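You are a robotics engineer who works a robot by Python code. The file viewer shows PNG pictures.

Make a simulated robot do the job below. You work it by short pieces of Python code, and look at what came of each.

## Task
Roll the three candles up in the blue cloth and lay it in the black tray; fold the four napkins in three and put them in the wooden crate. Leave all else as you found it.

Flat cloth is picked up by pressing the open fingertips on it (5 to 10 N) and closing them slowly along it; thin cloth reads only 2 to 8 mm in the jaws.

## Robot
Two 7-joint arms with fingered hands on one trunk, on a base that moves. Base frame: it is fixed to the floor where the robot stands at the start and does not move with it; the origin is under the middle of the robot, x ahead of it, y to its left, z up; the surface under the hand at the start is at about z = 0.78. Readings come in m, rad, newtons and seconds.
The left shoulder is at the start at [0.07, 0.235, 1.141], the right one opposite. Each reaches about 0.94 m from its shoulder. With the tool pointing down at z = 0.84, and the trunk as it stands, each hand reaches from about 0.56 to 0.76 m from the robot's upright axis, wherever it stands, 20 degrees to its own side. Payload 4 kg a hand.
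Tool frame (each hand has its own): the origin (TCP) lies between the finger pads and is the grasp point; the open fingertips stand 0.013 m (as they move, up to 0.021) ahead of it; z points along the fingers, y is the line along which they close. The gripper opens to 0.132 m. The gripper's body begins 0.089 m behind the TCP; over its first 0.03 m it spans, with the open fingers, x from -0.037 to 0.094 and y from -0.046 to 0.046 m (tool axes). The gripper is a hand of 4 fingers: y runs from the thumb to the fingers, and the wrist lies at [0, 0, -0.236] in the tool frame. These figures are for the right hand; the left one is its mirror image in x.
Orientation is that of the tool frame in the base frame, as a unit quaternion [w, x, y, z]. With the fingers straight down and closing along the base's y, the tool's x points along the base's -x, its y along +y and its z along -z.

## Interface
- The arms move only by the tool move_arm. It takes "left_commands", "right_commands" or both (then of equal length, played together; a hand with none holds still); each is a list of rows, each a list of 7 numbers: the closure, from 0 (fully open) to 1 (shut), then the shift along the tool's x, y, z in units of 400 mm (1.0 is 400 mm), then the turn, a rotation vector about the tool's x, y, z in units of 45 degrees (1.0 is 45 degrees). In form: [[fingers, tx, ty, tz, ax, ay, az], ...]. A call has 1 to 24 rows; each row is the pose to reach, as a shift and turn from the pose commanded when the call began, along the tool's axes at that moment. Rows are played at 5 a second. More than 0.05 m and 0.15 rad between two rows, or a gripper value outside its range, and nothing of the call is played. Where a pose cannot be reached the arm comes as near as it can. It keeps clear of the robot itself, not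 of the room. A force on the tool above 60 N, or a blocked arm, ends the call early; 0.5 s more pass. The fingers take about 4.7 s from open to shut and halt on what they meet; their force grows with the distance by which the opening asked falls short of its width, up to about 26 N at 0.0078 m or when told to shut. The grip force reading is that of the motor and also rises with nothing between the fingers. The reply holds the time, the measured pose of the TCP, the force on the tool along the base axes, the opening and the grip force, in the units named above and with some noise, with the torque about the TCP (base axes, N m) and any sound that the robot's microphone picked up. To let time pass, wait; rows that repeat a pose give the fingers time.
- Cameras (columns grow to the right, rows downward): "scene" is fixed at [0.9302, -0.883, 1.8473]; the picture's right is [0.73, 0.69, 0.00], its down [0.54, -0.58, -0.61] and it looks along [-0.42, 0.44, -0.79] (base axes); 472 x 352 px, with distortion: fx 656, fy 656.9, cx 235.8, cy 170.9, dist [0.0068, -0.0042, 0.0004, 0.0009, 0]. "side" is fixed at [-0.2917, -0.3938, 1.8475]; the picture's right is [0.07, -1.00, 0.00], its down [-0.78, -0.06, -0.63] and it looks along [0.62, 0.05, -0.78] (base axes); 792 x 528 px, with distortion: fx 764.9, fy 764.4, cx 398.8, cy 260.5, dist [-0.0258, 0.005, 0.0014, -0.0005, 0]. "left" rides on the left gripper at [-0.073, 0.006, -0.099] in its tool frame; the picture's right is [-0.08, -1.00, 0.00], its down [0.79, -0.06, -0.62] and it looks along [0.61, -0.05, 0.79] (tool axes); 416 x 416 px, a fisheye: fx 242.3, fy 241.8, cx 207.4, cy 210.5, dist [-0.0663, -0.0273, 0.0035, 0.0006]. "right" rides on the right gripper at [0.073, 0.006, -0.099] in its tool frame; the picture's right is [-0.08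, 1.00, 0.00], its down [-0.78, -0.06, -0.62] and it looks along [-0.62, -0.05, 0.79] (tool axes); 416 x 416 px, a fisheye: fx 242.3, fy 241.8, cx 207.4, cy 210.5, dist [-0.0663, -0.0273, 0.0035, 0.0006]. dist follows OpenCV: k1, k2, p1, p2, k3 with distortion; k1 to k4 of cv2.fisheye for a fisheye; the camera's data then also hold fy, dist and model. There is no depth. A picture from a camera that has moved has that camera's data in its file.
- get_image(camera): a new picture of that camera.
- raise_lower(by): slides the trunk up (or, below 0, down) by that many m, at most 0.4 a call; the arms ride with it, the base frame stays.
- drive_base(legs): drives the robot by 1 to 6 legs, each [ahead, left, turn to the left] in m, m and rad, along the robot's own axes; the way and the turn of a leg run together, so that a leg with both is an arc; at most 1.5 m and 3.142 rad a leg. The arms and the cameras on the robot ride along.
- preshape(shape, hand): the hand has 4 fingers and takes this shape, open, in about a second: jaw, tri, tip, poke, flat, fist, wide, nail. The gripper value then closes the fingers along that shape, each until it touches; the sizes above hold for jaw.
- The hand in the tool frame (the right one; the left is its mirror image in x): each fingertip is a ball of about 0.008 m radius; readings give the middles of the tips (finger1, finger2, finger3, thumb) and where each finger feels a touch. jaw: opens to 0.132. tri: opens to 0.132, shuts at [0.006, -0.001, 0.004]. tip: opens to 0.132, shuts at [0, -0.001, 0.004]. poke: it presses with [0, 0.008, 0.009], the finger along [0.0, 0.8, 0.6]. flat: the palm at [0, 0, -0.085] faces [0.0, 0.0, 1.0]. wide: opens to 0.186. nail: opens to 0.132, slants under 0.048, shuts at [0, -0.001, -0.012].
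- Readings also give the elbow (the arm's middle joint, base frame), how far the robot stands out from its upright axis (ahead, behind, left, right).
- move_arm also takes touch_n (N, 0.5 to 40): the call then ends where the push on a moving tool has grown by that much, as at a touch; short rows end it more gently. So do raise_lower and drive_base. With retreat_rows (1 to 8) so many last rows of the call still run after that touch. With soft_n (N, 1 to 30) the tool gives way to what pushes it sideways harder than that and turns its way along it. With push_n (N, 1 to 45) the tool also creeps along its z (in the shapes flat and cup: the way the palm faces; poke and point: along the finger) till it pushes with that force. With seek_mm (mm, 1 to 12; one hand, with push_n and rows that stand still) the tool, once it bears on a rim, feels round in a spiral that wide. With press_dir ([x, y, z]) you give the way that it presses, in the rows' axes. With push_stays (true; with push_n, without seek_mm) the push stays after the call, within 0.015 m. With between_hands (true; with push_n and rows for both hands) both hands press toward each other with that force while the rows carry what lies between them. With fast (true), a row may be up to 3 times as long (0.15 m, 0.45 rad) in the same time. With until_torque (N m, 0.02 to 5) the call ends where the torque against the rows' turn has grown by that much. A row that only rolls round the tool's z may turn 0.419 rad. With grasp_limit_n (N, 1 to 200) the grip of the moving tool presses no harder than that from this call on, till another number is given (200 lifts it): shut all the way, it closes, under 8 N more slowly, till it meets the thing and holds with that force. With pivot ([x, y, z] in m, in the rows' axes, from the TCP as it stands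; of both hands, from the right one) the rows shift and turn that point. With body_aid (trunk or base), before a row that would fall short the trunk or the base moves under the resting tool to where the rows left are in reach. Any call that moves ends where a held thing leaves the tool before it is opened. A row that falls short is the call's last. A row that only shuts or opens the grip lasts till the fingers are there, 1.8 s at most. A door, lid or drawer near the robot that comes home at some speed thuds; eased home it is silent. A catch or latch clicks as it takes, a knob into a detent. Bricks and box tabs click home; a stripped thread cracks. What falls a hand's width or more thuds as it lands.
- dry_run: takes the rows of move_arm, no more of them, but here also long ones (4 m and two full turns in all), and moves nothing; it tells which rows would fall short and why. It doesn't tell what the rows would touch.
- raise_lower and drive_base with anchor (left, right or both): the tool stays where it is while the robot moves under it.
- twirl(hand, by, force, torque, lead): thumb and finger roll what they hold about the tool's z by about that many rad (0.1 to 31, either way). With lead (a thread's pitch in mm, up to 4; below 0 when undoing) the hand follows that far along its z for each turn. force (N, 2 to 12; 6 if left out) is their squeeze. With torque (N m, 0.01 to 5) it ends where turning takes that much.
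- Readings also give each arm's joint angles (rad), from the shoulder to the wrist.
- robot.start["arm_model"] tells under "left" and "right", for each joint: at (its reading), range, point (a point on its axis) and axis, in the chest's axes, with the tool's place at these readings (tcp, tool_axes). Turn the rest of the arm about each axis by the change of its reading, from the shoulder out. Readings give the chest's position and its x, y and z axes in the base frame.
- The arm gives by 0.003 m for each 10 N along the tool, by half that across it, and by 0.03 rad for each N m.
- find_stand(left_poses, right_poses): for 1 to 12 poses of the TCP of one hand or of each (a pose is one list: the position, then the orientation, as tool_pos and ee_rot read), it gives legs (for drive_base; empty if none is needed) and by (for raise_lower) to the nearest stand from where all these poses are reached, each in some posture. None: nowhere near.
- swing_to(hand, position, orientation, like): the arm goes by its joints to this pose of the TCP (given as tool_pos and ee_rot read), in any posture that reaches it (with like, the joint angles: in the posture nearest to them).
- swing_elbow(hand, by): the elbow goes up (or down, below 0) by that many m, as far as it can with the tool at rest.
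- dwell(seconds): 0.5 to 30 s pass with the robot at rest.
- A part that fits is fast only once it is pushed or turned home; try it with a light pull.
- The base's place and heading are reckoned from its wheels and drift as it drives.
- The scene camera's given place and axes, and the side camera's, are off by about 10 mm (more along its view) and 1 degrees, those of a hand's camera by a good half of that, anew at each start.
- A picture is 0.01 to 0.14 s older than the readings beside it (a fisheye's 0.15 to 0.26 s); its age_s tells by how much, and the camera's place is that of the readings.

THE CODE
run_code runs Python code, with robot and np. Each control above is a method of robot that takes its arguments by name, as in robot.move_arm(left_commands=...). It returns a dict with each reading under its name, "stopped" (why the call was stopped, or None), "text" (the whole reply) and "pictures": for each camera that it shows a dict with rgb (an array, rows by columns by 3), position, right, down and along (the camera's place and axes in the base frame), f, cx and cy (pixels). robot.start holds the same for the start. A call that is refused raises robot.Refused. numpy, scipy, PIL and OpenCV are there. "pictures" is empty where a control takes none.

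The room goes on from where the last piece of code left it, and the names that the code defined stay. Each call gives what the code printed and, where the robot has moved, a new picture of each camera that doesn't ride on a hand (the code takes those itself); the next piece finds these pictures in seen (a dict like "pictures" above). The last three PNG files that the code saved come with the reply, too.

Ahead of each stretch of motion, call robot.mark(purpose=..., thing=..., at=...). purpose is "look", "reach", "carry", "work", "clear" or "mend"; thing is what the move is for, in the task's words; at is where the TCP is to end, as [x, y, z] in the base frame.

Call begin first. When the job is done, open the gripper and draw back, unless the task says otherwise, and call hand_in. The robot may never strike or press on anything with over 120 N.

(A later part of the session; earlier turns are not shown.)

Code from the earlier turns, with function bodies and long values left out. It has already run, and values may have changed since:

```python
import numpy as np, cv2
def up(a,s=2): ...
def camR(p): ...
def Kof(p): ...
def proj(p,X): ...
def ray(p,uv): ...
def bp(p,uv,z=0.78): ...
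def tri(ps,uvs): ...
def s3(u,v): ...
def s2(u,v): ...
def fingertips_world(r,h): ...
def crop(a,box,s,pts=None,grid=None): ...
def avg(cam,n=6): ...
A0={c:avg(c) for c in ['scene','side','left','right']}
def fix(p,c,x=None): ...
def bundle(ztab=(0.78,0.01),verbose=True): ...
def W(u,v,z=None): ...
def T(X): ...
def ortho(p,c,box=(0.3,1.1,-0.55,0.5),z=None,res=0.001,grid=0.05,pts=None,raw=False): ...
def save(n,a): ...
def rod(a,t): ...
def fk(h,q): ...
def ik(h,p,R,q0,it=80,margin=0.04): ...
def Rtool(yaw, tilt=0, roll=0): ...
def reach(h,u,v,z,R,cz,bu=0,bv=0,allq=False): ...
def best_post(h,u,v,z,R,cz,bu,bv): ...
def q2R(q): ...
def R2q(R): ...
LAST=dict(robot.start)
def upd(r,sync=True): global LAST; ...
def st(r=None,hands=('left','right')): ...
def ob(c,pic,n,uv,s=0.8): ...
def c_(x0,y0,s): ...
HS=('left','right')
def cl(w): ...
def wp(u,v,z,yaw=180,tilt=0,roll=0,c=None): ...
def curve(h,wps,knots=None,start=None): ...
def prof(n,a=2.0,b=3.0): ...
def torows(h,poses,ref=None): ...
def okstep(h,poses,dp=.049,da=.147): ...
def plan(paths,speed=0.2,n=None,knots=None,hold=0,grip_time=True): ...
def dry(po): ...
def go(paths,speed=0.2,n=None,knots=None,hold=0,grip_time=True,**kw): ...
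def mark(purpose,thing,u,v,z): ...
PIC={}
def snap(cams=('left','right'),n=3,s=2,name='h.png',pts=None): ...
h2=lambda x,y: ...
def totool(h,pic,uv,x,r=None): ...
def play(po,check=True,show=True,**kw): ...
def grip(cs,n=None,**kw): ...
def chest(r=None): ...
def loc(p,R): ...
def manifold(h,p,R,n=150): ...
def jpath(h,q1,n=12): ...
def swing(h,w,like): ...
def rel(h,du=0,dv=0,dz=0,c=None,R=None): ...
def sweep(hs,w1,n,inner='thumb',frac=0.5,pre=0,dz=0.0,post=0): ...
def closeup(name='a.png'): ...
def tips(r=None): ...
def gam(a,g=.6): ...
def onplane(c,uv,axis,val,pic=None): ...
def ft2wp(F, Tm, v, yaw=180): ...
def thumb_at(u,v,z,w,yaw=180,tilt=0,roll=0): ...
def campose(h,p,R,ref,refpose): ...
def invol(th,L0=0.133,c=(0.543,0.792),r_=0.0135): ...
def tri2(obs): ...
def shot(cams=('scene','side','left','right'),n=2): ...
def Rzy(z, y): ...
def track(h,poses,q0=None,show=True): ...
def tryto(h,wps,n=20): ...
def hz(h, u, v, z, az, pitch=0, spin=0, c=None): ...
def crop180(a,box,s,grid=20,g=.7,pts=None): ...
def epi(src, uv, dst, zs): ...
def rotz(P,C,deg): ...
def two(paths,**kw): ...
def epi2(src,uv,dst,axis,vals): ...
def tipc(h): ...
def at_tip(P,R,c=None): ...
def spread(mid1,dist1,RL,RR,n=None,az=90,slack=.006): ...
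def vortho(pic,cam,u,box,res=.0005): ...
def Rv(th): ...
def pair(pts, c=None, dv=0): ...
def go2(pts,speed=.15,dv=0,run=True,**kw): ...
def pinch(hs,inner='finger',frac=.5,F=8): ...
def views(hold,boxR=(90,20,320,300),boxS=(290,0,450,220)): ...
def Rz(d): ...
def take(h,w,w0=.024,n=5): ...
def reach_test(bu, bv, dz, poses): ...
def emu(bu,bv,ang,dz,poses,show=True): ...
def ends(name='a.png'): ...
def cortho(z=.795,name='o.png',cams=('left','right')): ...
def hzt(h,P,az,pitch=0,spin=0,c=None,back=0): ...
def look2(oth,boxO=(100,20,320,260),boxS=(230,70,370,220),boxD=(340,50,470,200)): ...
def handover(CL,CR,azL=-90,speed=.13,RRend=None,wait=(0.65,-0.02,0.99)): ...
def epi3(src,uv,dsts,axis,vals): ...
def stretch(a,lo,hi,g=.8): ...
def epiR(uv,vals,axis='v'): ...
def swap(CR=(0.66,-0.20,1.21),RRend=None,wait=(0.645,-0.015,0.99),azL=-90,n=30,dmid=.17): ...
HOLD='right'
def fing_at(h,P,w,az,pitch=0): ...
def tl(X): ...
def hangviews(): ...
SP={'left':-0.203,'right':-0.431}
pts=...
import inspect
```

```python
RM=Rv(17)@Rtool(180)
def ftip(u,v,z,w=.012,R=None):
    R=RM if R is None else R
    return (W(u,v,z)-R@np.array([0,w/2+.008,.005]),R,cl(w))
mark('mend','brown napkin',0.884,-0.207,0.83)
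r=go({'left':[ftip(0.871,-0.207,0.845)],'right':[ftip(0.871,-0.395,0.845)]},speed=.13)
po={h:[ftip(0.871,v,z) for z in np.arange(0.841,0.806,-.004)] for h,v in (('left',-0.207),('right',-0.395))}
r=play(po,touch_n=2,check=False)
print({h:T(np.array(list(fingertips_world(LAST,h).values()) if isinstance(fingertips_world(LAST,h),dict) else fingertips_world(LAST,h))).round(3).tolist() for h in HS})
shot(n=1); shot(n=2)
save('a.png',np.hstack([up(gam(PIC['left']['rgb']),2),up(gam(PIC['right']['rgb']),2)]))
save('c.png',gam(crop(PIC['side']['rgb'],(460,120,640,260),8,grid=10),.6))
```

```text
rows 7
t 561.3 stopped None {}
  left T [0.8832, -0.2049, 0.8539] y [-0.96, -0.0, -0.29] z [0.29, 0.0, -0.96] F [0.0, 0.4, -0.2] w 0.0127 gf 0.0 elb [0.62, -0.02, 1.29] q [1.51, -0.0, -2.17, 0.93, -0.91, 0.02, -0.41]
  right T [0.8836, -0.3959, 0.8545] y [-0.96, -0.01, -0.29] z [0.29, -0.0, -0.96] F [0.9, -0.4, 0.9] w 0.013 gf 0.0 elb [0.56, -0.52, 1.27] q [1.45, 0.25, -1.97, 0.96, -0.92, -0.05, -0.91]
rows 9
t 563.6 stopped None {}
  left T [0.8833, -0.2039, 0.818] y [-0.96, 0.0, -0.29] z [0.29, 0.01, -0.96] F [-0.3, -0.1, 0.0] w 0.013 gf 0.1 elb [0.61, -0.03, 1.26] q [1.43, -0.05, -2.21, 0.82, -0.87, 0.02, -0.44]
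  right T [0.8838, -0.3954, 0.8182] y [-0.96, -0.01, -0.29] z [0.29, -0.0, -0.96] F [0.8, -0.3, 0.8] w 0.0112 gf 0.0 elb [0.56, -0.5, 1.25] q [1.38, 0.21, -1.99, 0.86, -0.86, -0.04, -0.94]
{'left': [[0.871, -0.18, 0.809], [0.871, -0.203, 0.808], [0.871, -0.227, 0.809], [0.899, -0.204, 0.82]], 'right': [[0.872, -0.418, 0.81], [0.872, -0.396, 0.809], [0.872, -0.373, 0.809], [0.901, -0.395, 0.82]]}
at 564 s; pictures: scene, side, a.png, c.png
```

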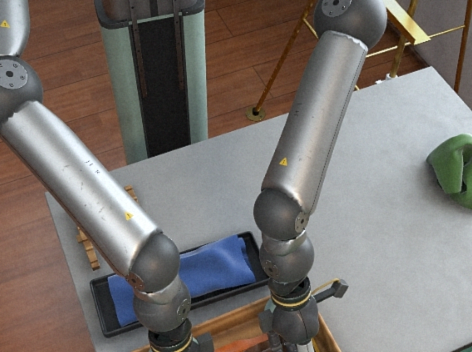

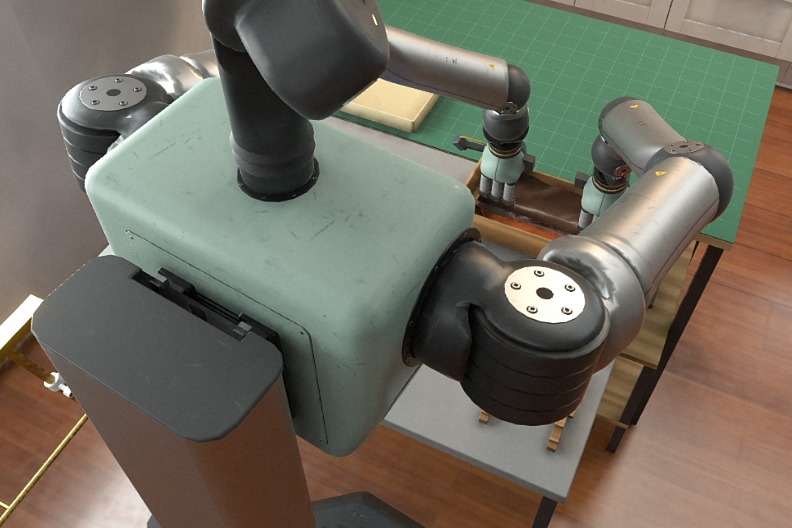

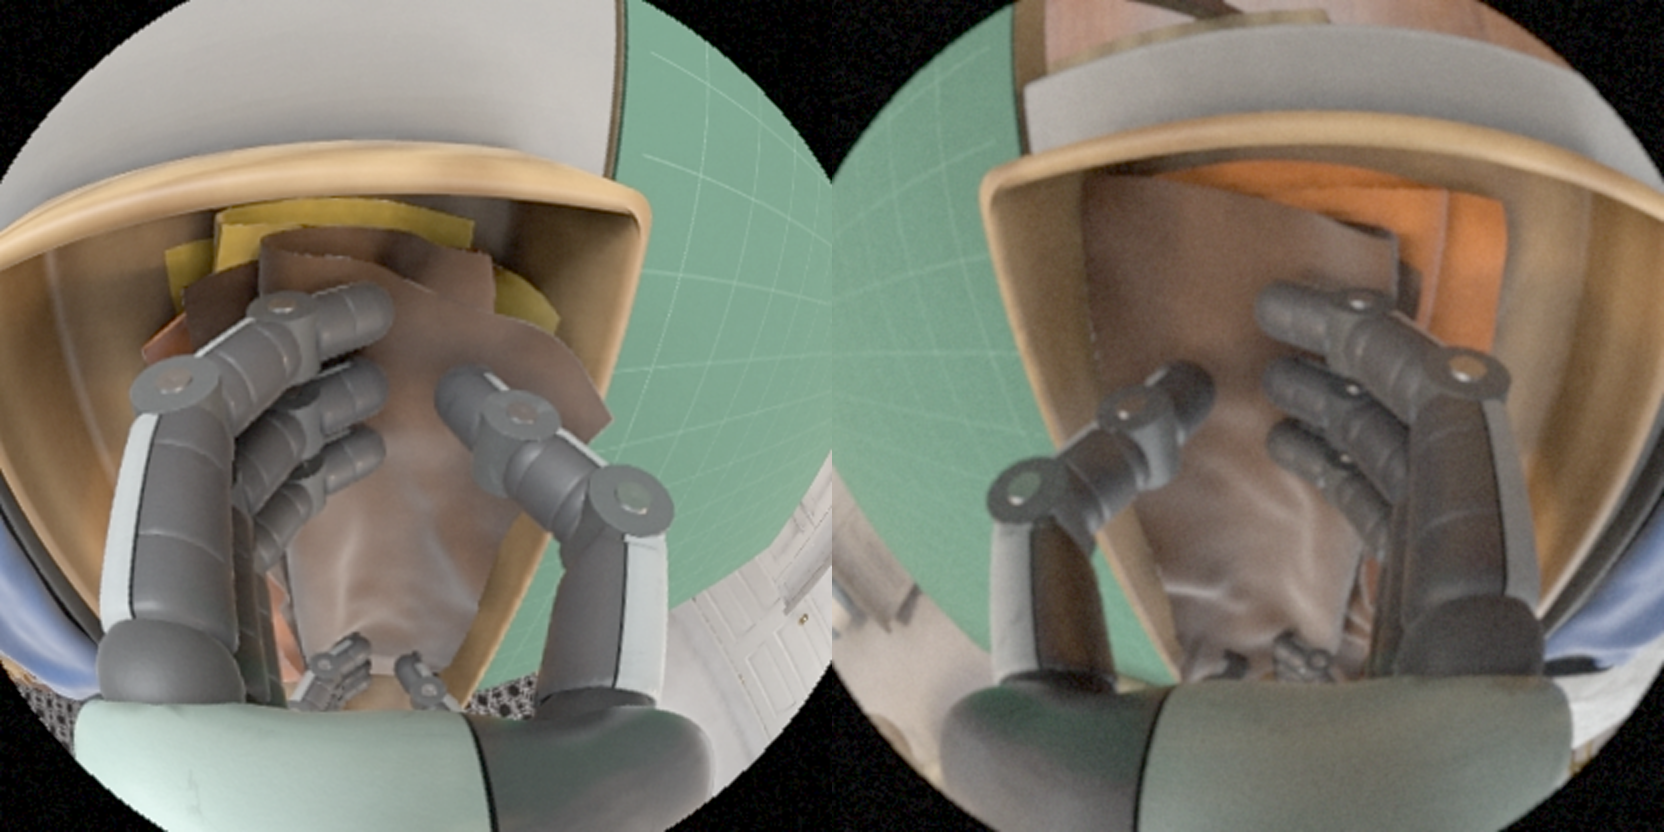

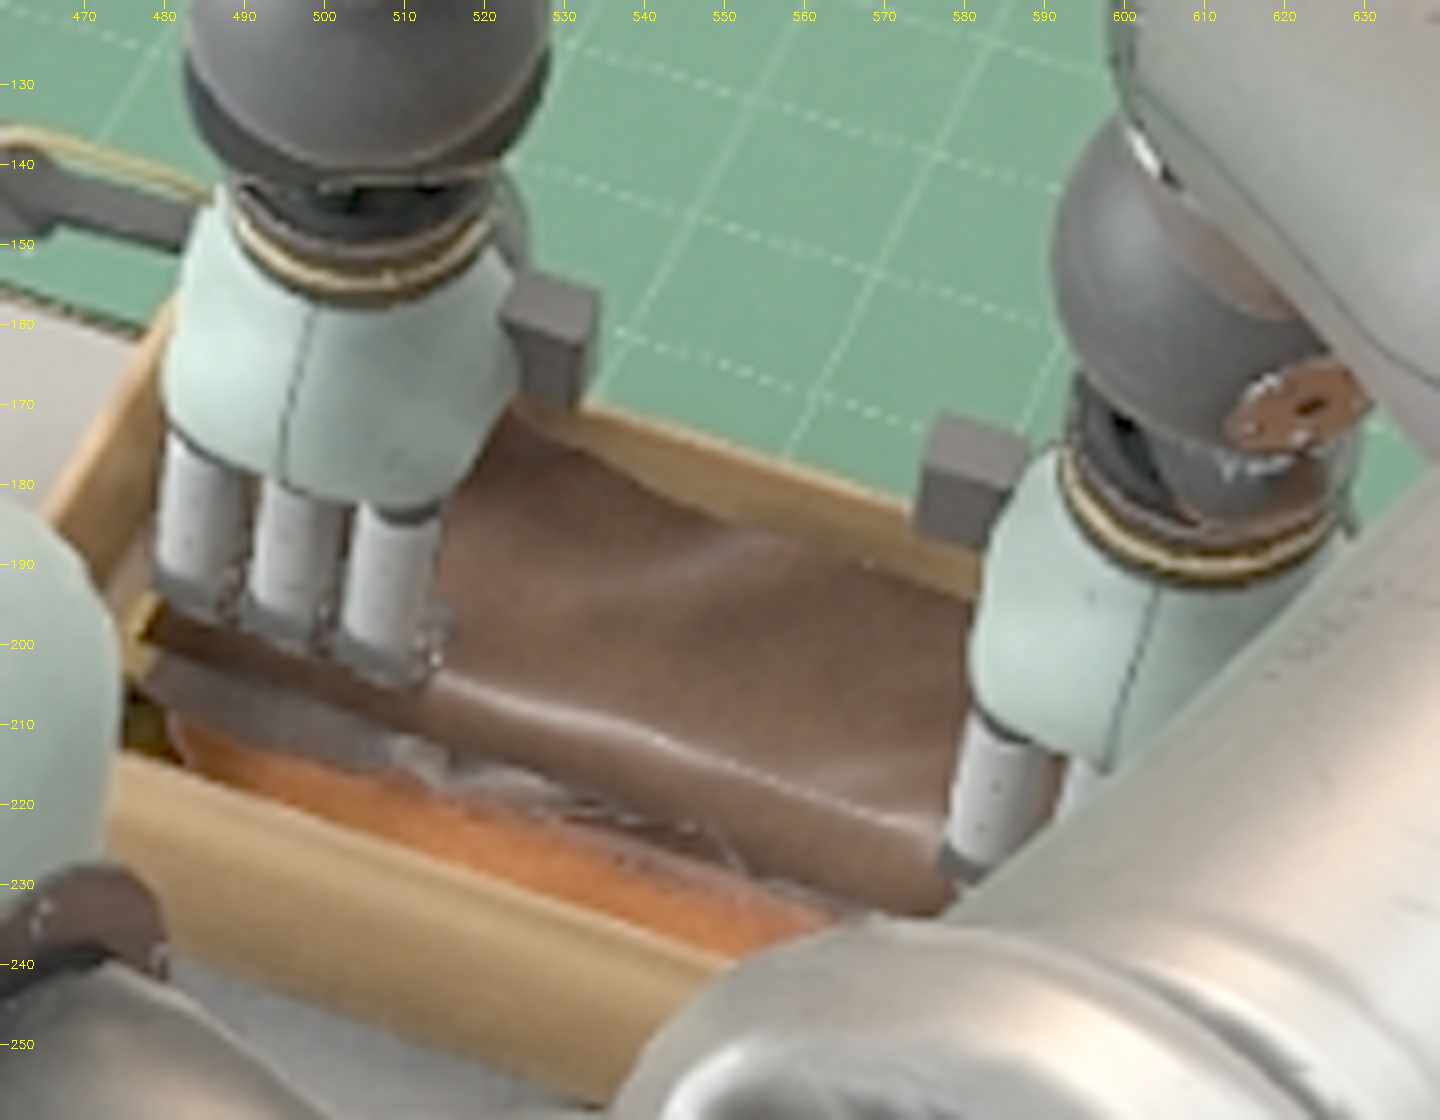

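```python
mark('mend','brown napkin',0.863,-0.207,0.816)
po={h:[ftip(u,v,z) for u,z in ((0.870,0.807),(0.867,0.8065),(0.863,0.8065),(0.859,0.8065),(0.855,0.8065),(0.852,0.8065))] for h,v in (('left',-0.207),('right',-0.395))}
r=play(po,check=False)
shot(n=1); shot(n=2)
save('a.png',np.hstack([up(gam(PIC['left']['rgb']),2),up(gam(PIC['right']['rgb']),2)]))
save('c.png',gam(crop(PIC['side']['rgb'],(460,120,640,260),8,grid=10),.6))
```

```text
rows 6
t 565.2 stopped None {}
  left T [0.8641, -0.2039, 0.8159] y [-0.96, -0.0, -0.29] z [0.29, 0.01, -0.96] F [0.0, 0.4, -0.3] w 0.013 gf 0.0 elb [0.62, -0.01, 1.26] q [1.43, 0.0, -2.15, 0.93, -0.9, -0.07, -0.42]
  right T [0.865, -0.3955, 0.8159] y [-0.96, -0.01, -0.29] z [0.29, -0.0, -0.96] F [0.9, -0.3, 0.8] w 0.0112 gf 0.0 elb [0.55, -0.52, 1.25] q [1.38, 0.27, -1.98, 0.99, -0.86, -0.1, -0.9]
at 565 s; pictures: scene, side, a.png, c.png
```

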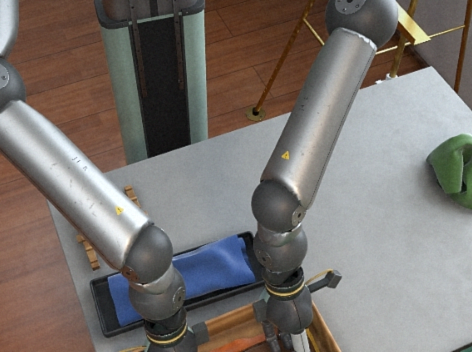

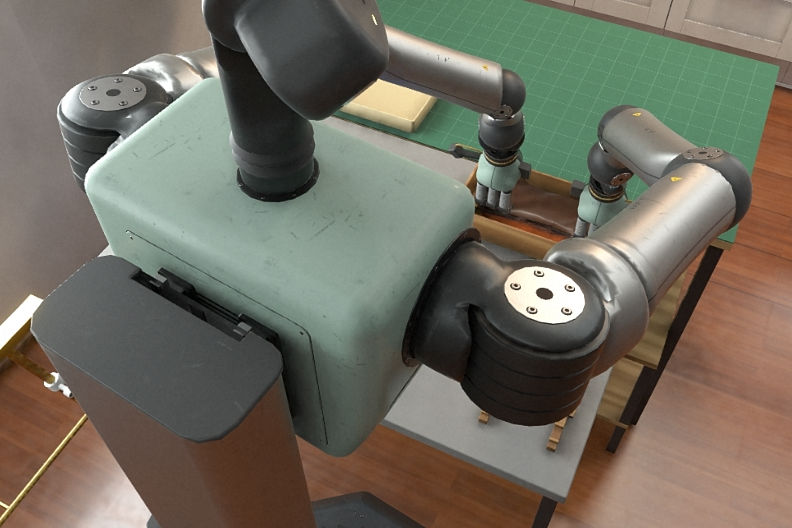

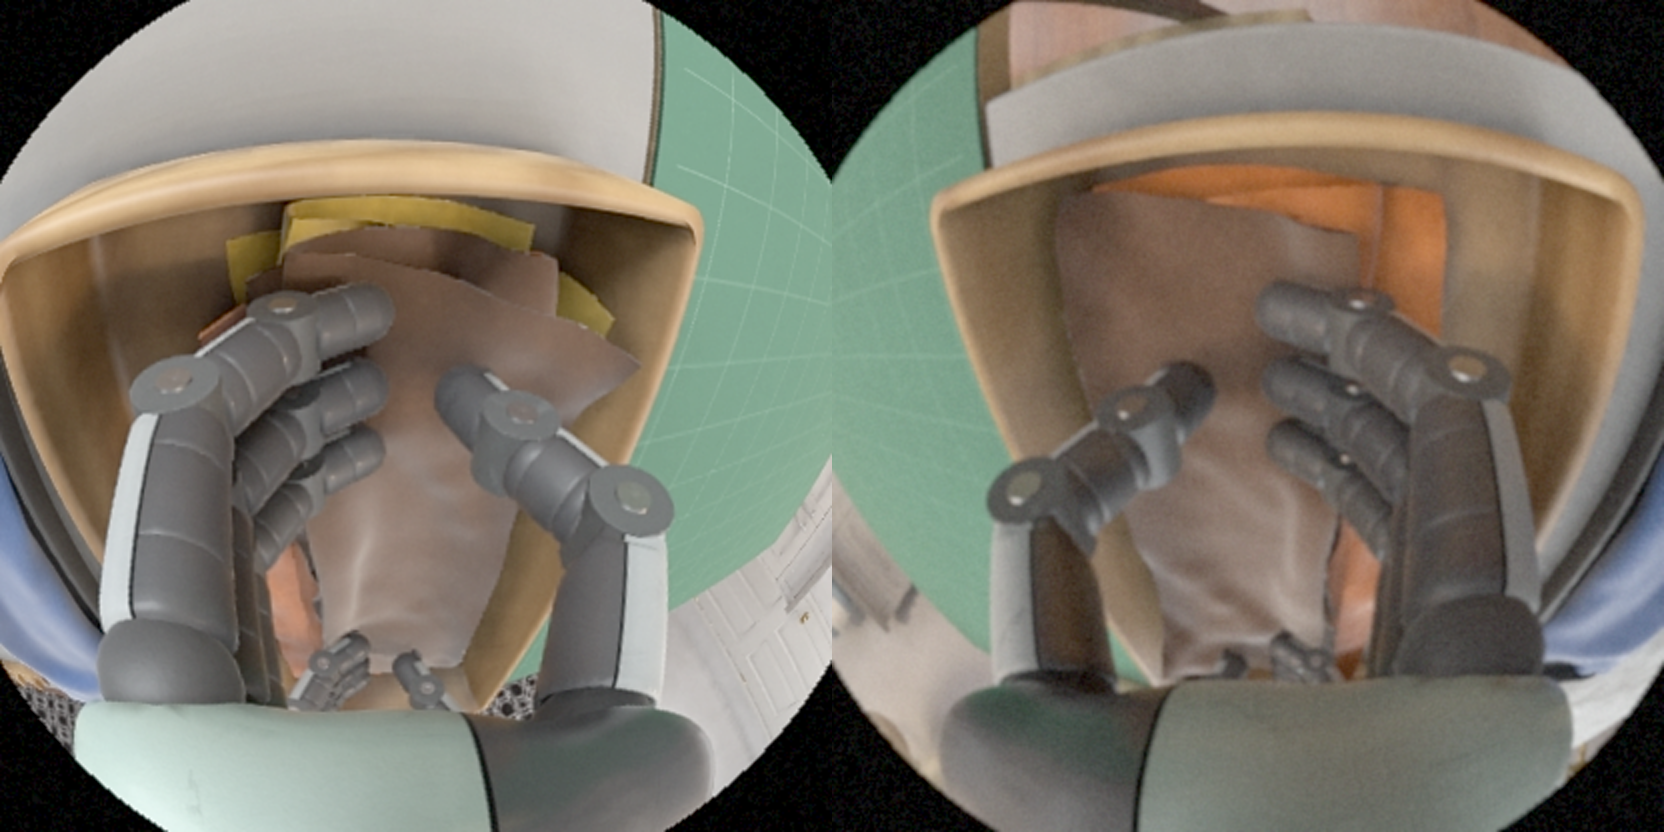

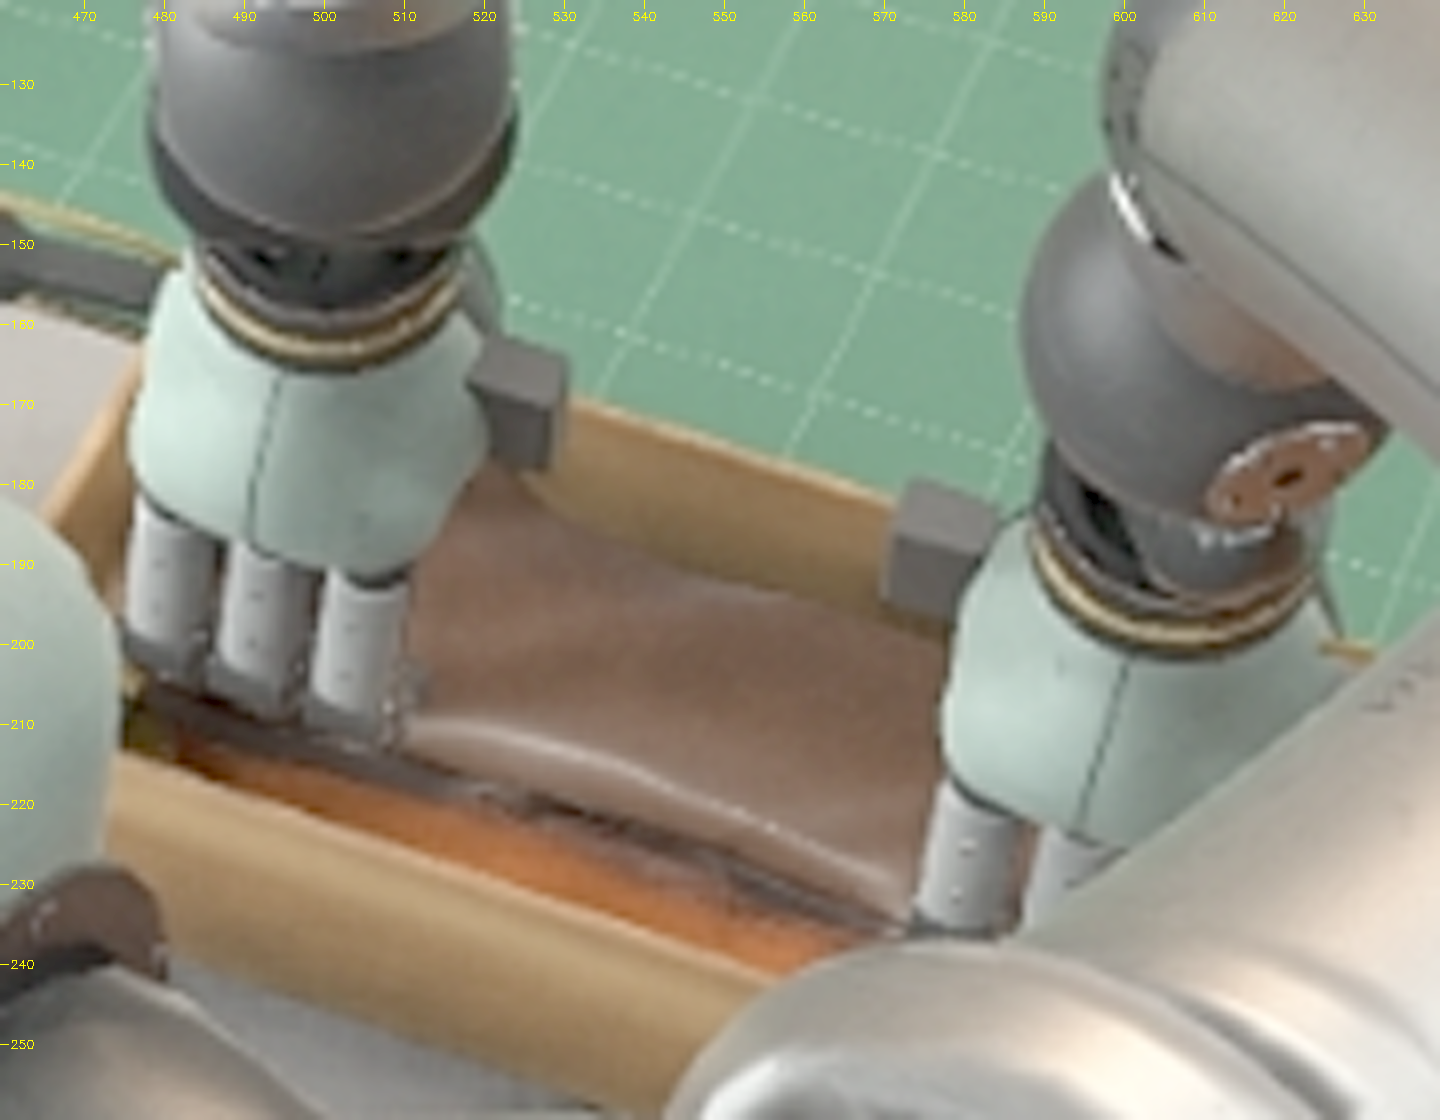

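```python
mark('mend','brown napkin',0.856,-0.207,0.816)
po={'left':[ftip(u,-0.207,0.8065) for u in (0.850,0.847,0.844,0.843)],'right':[ftip(u,-0.395,0.8065) for u in (0.851,0.849,0.847,0.847)]}
r=play(po,check=False,show=False)
mark('clear','brown napkin',0.86,-0.20,0.93)
r=go({'left':[ftip(0.843,-0.207,0.83),ftip(0.838,-0.195,0.92,w=.03)],'right':[ftip(0.847,-0.395,0.83),ftip(0.838,-0.40,0.92,w=.03)]},speed=.12)
shot(n=1); shot(n=3)
cortho(.815,'a.png')
save('b.png',np.hstack([up(gam(PIC['left']['rgb']),2),up(gam(PIC['right']['rgb']),2)]))
save('c.png',gam(crop(PIC['side']['rgb'],(460,120,640,260),8,grid=10),.6))
```

```text
rows 7
t 568.3 stopped None {}
  left T [0.8587, -0.1934, 0.9324] y [-0.96, 0.0, -0.29] z [0.29, 0.01, -0.96] F [-0.2, 1.1, -0.3] w 0.0298 gf 0.0 elb [0.63, 0.03, 1.34] q [1.65, 0.14, -2.03, 1.23, -1.08, -0.07, -0.34]
  right T [0.8585, -0.4, 0.9332] y [-0.96, -0.0, -0.29] z [0.29, -0.0, -0.96] F [0.7, -0.2, 0.7] w 0.027 gf 0.1 elb [0.55, -0.56, 1.32] q [1.6, 0.39, -1.92, 1.26, -1.04, -0.09, -0.79]
at 568 s; pictures: scene, side, a.png, b.png, c.png
```

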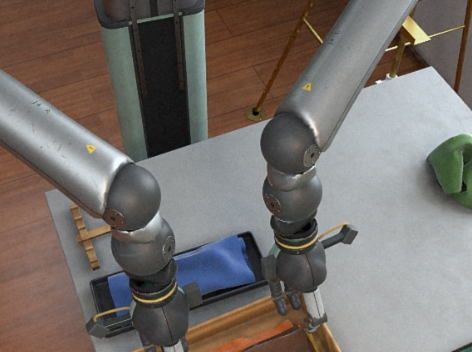

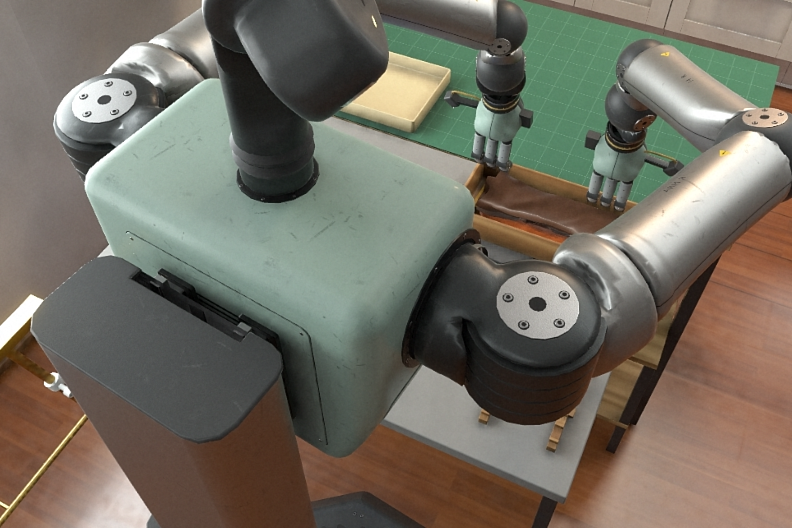

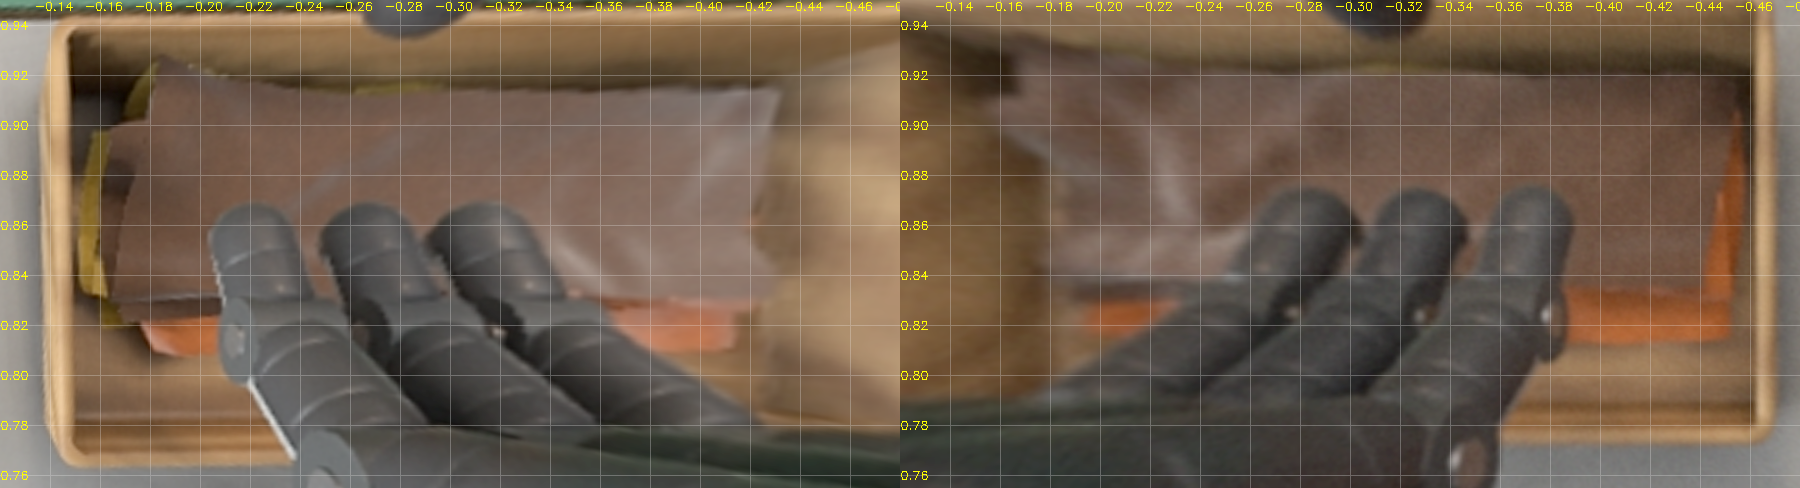

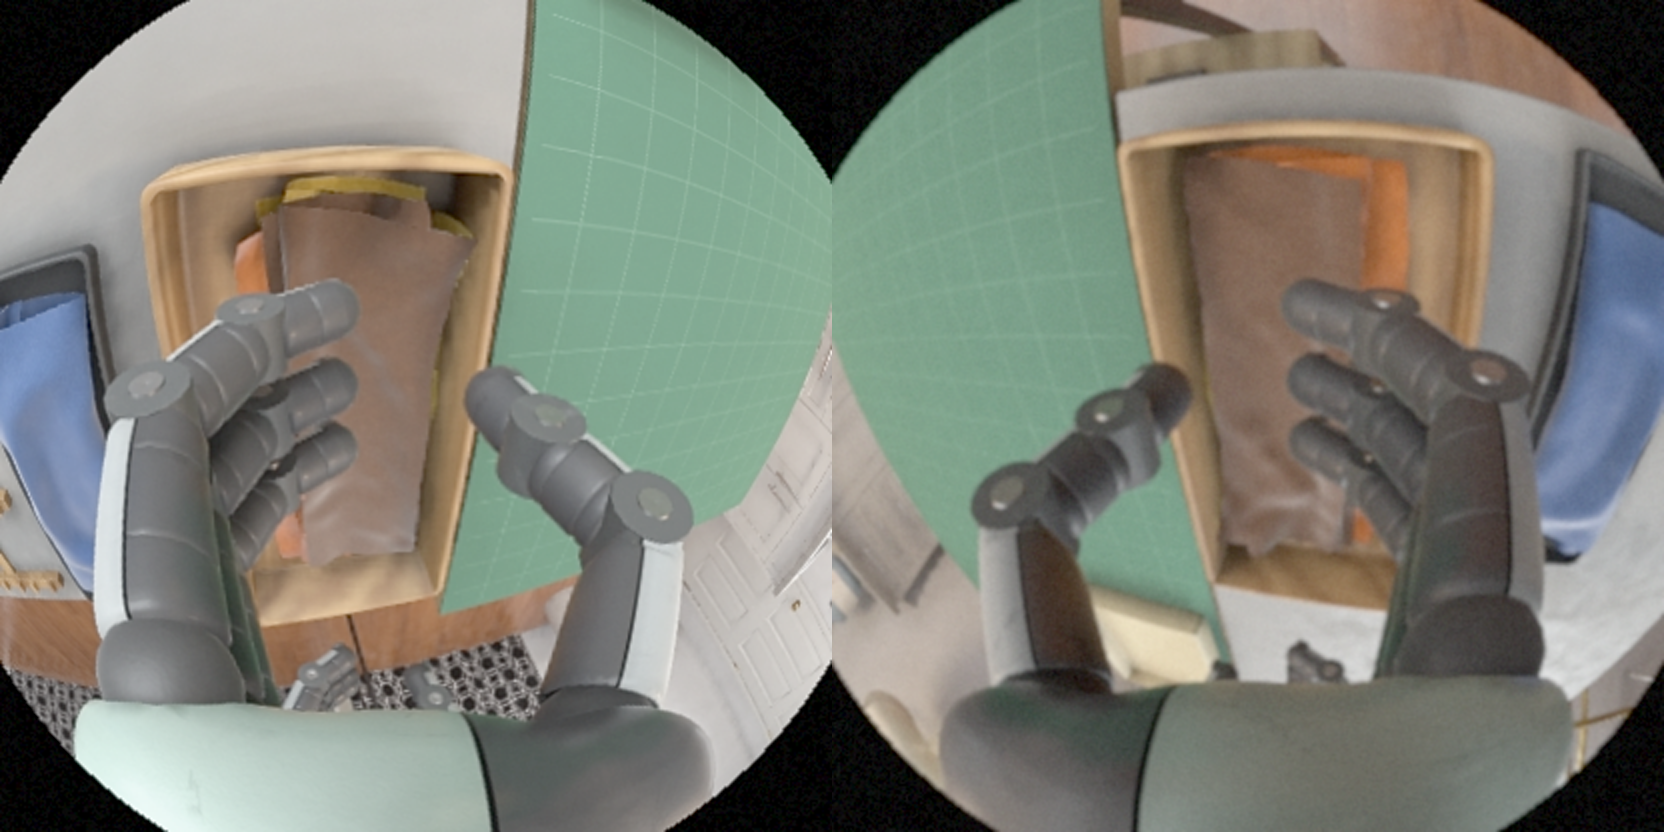

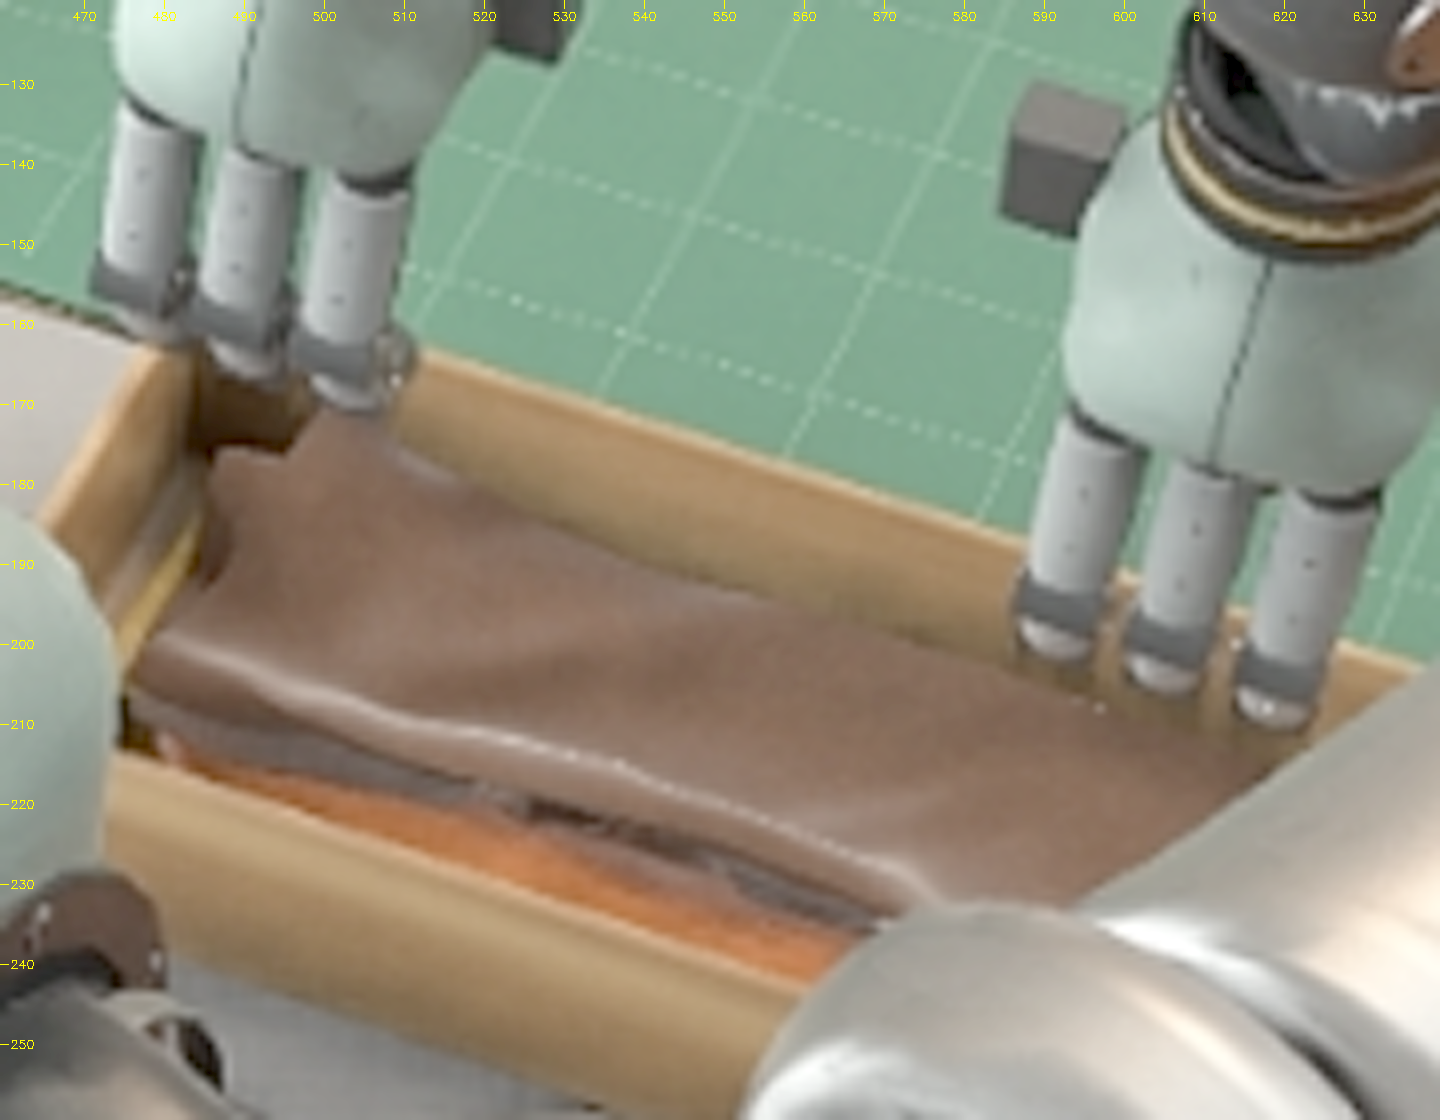

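```python
print(A0.keys())
shot(('scene',),n=8)
for c in A0:
    try: print(c,proj(fix(A0[c],c),np.array([W(0.66,0.30,0.82)])).round(0))
    except Exception as e: print(c,e)
x,y=proj(fix(A0['side'],'side'),np.array([W(0.66,0.30,0.82)]))[0].round().astype(int)
save('a.png',np.hstack([gam(crop(PIC['scene']['rgb'],(402,120,472,225),9,grid=10),.7),gam(crop(A0['side']['rgb'],(max(x-55,0),y-52,x+55,y+53),9,grid=10),.7)]))
save('b.png',np.hstack([up(gam(A0['left']['rgb']),2),up(gam(A0['right']['rgb']),2)]))
```

```text
dict_keys(['scene', 'side', 'left', 'right'])
scene [[473. 164.]]
side [[218. 179.]]
left [[126. -35.]]
right [[395. 258.]]
at 568 s; pictures: a.png, b.png
```

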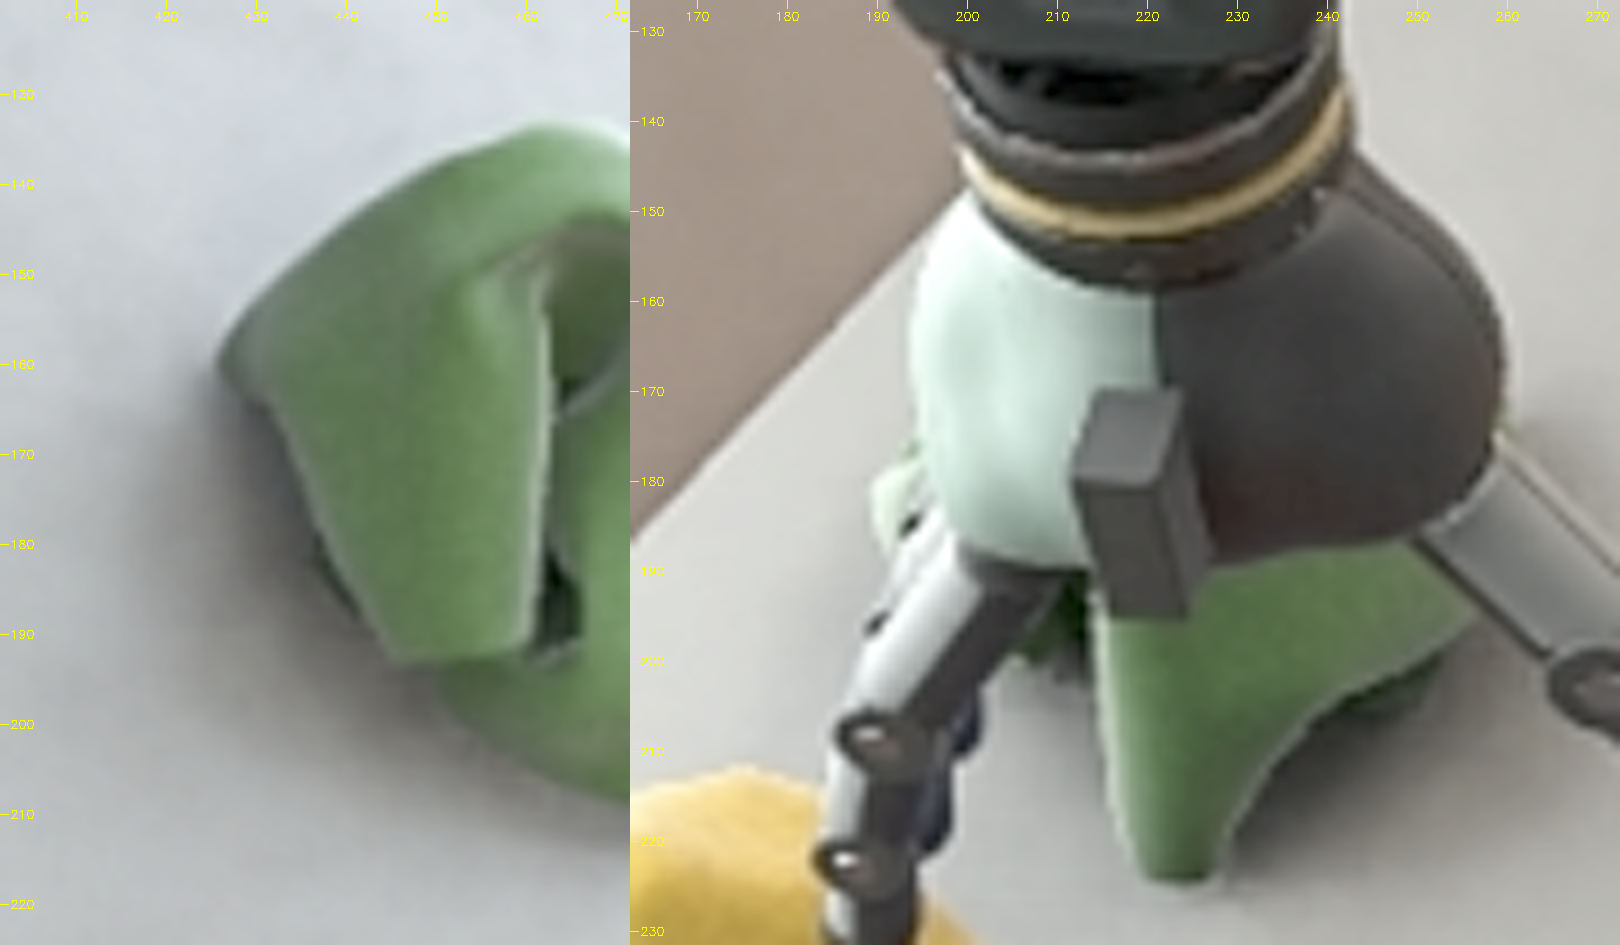

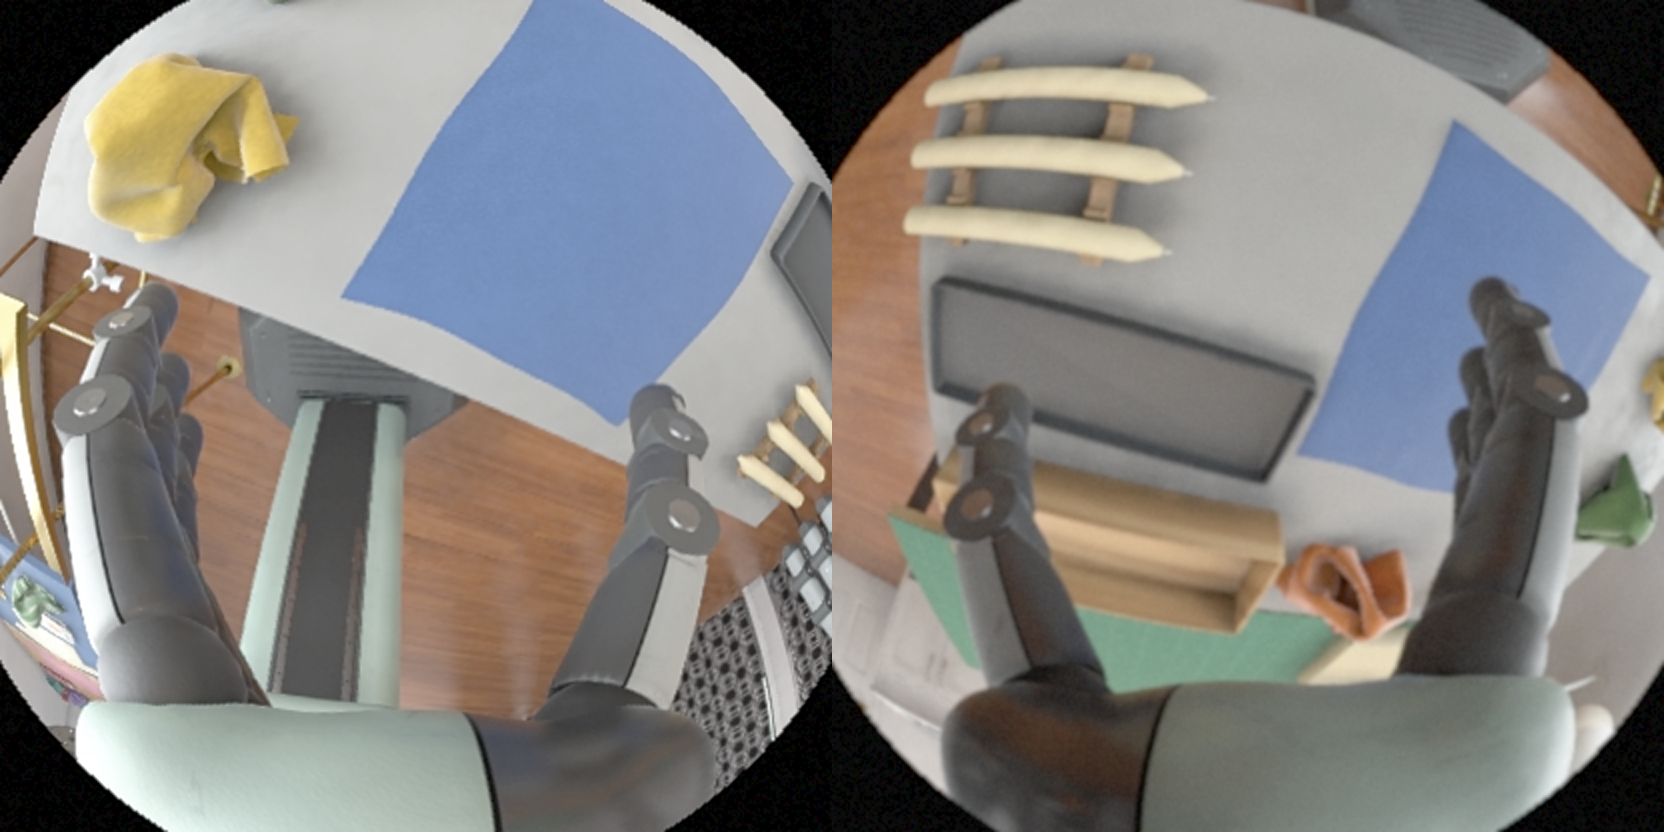

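```python
RL=Rv(6)@Rtool(185)
PL=[(W(0.81,-0.06,0.985),Rv(12)@Rtool(181),cl(.036)),(W(0.68,0.225,0.985),RL,cl(.04))]
PR=[(W(0.78,-0.40,1.0),Rtool(178,0,-25),cl(.036)),hz('right',0.67,-0.34,1.01,75,pitch=30,c=cl(.036)),hz('right',0.585,-0.26,1.0,65,pitch=5,c=cl(.036))]
po=two({'left':PL,'right':PR},speed=.2)
```

```text
rows 16 True
left err 0.0002 margin 0.16 q [ 2.01  1.37 -2.16  1.95 -1.31 -0.04 -0.82] elb [0.41 0.37 1.35]
right err 0.0 margin 0.33 q [ 0.69  1.15 -1.6   2.12  0.23  0.31 -0.79] elb [ 0.31 -0.73  1.19]
at 568 s; pictures: scene, side
```

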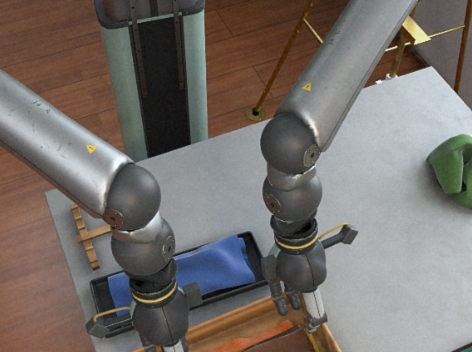

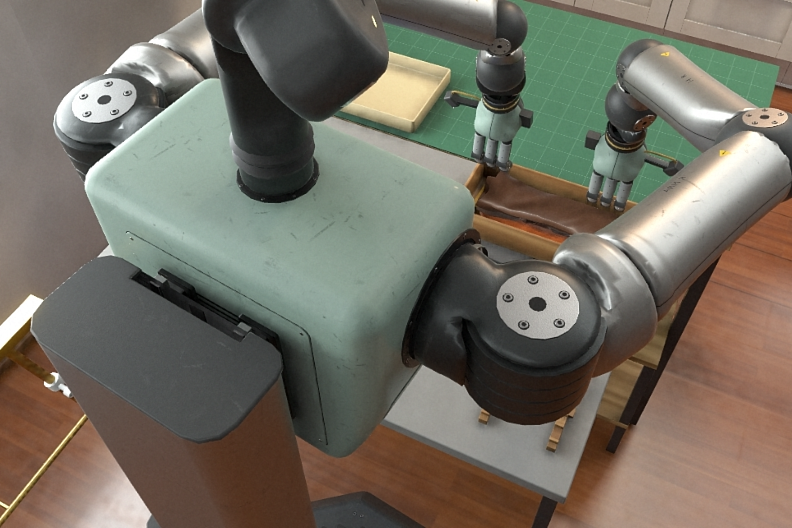

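```python
shot(('scene','side'),n=3)
save('a.png',np.hstack([crop(PIC['scene']['rgb'],(260,0,472,130),4,grid=20),crop(PIC['side']['rgb'],(0,280,130,410),4,grid=20)]))
save('b.png',up(A0['side']['rgb'],2))
save('c.png',gam(crop(A0['left']['rgb'],(0,100,140,380),5,grid=20),.8))
print(tri2([(PIC['scene'],'scene',(421,41)),(PIC['side'],'side',(38,297))]))
```

```text
(array([0.2971, 0.4199, 0.8036]), [0.003, 0.003])
at 568 s; pictures: a.png, b.png, c.png
```

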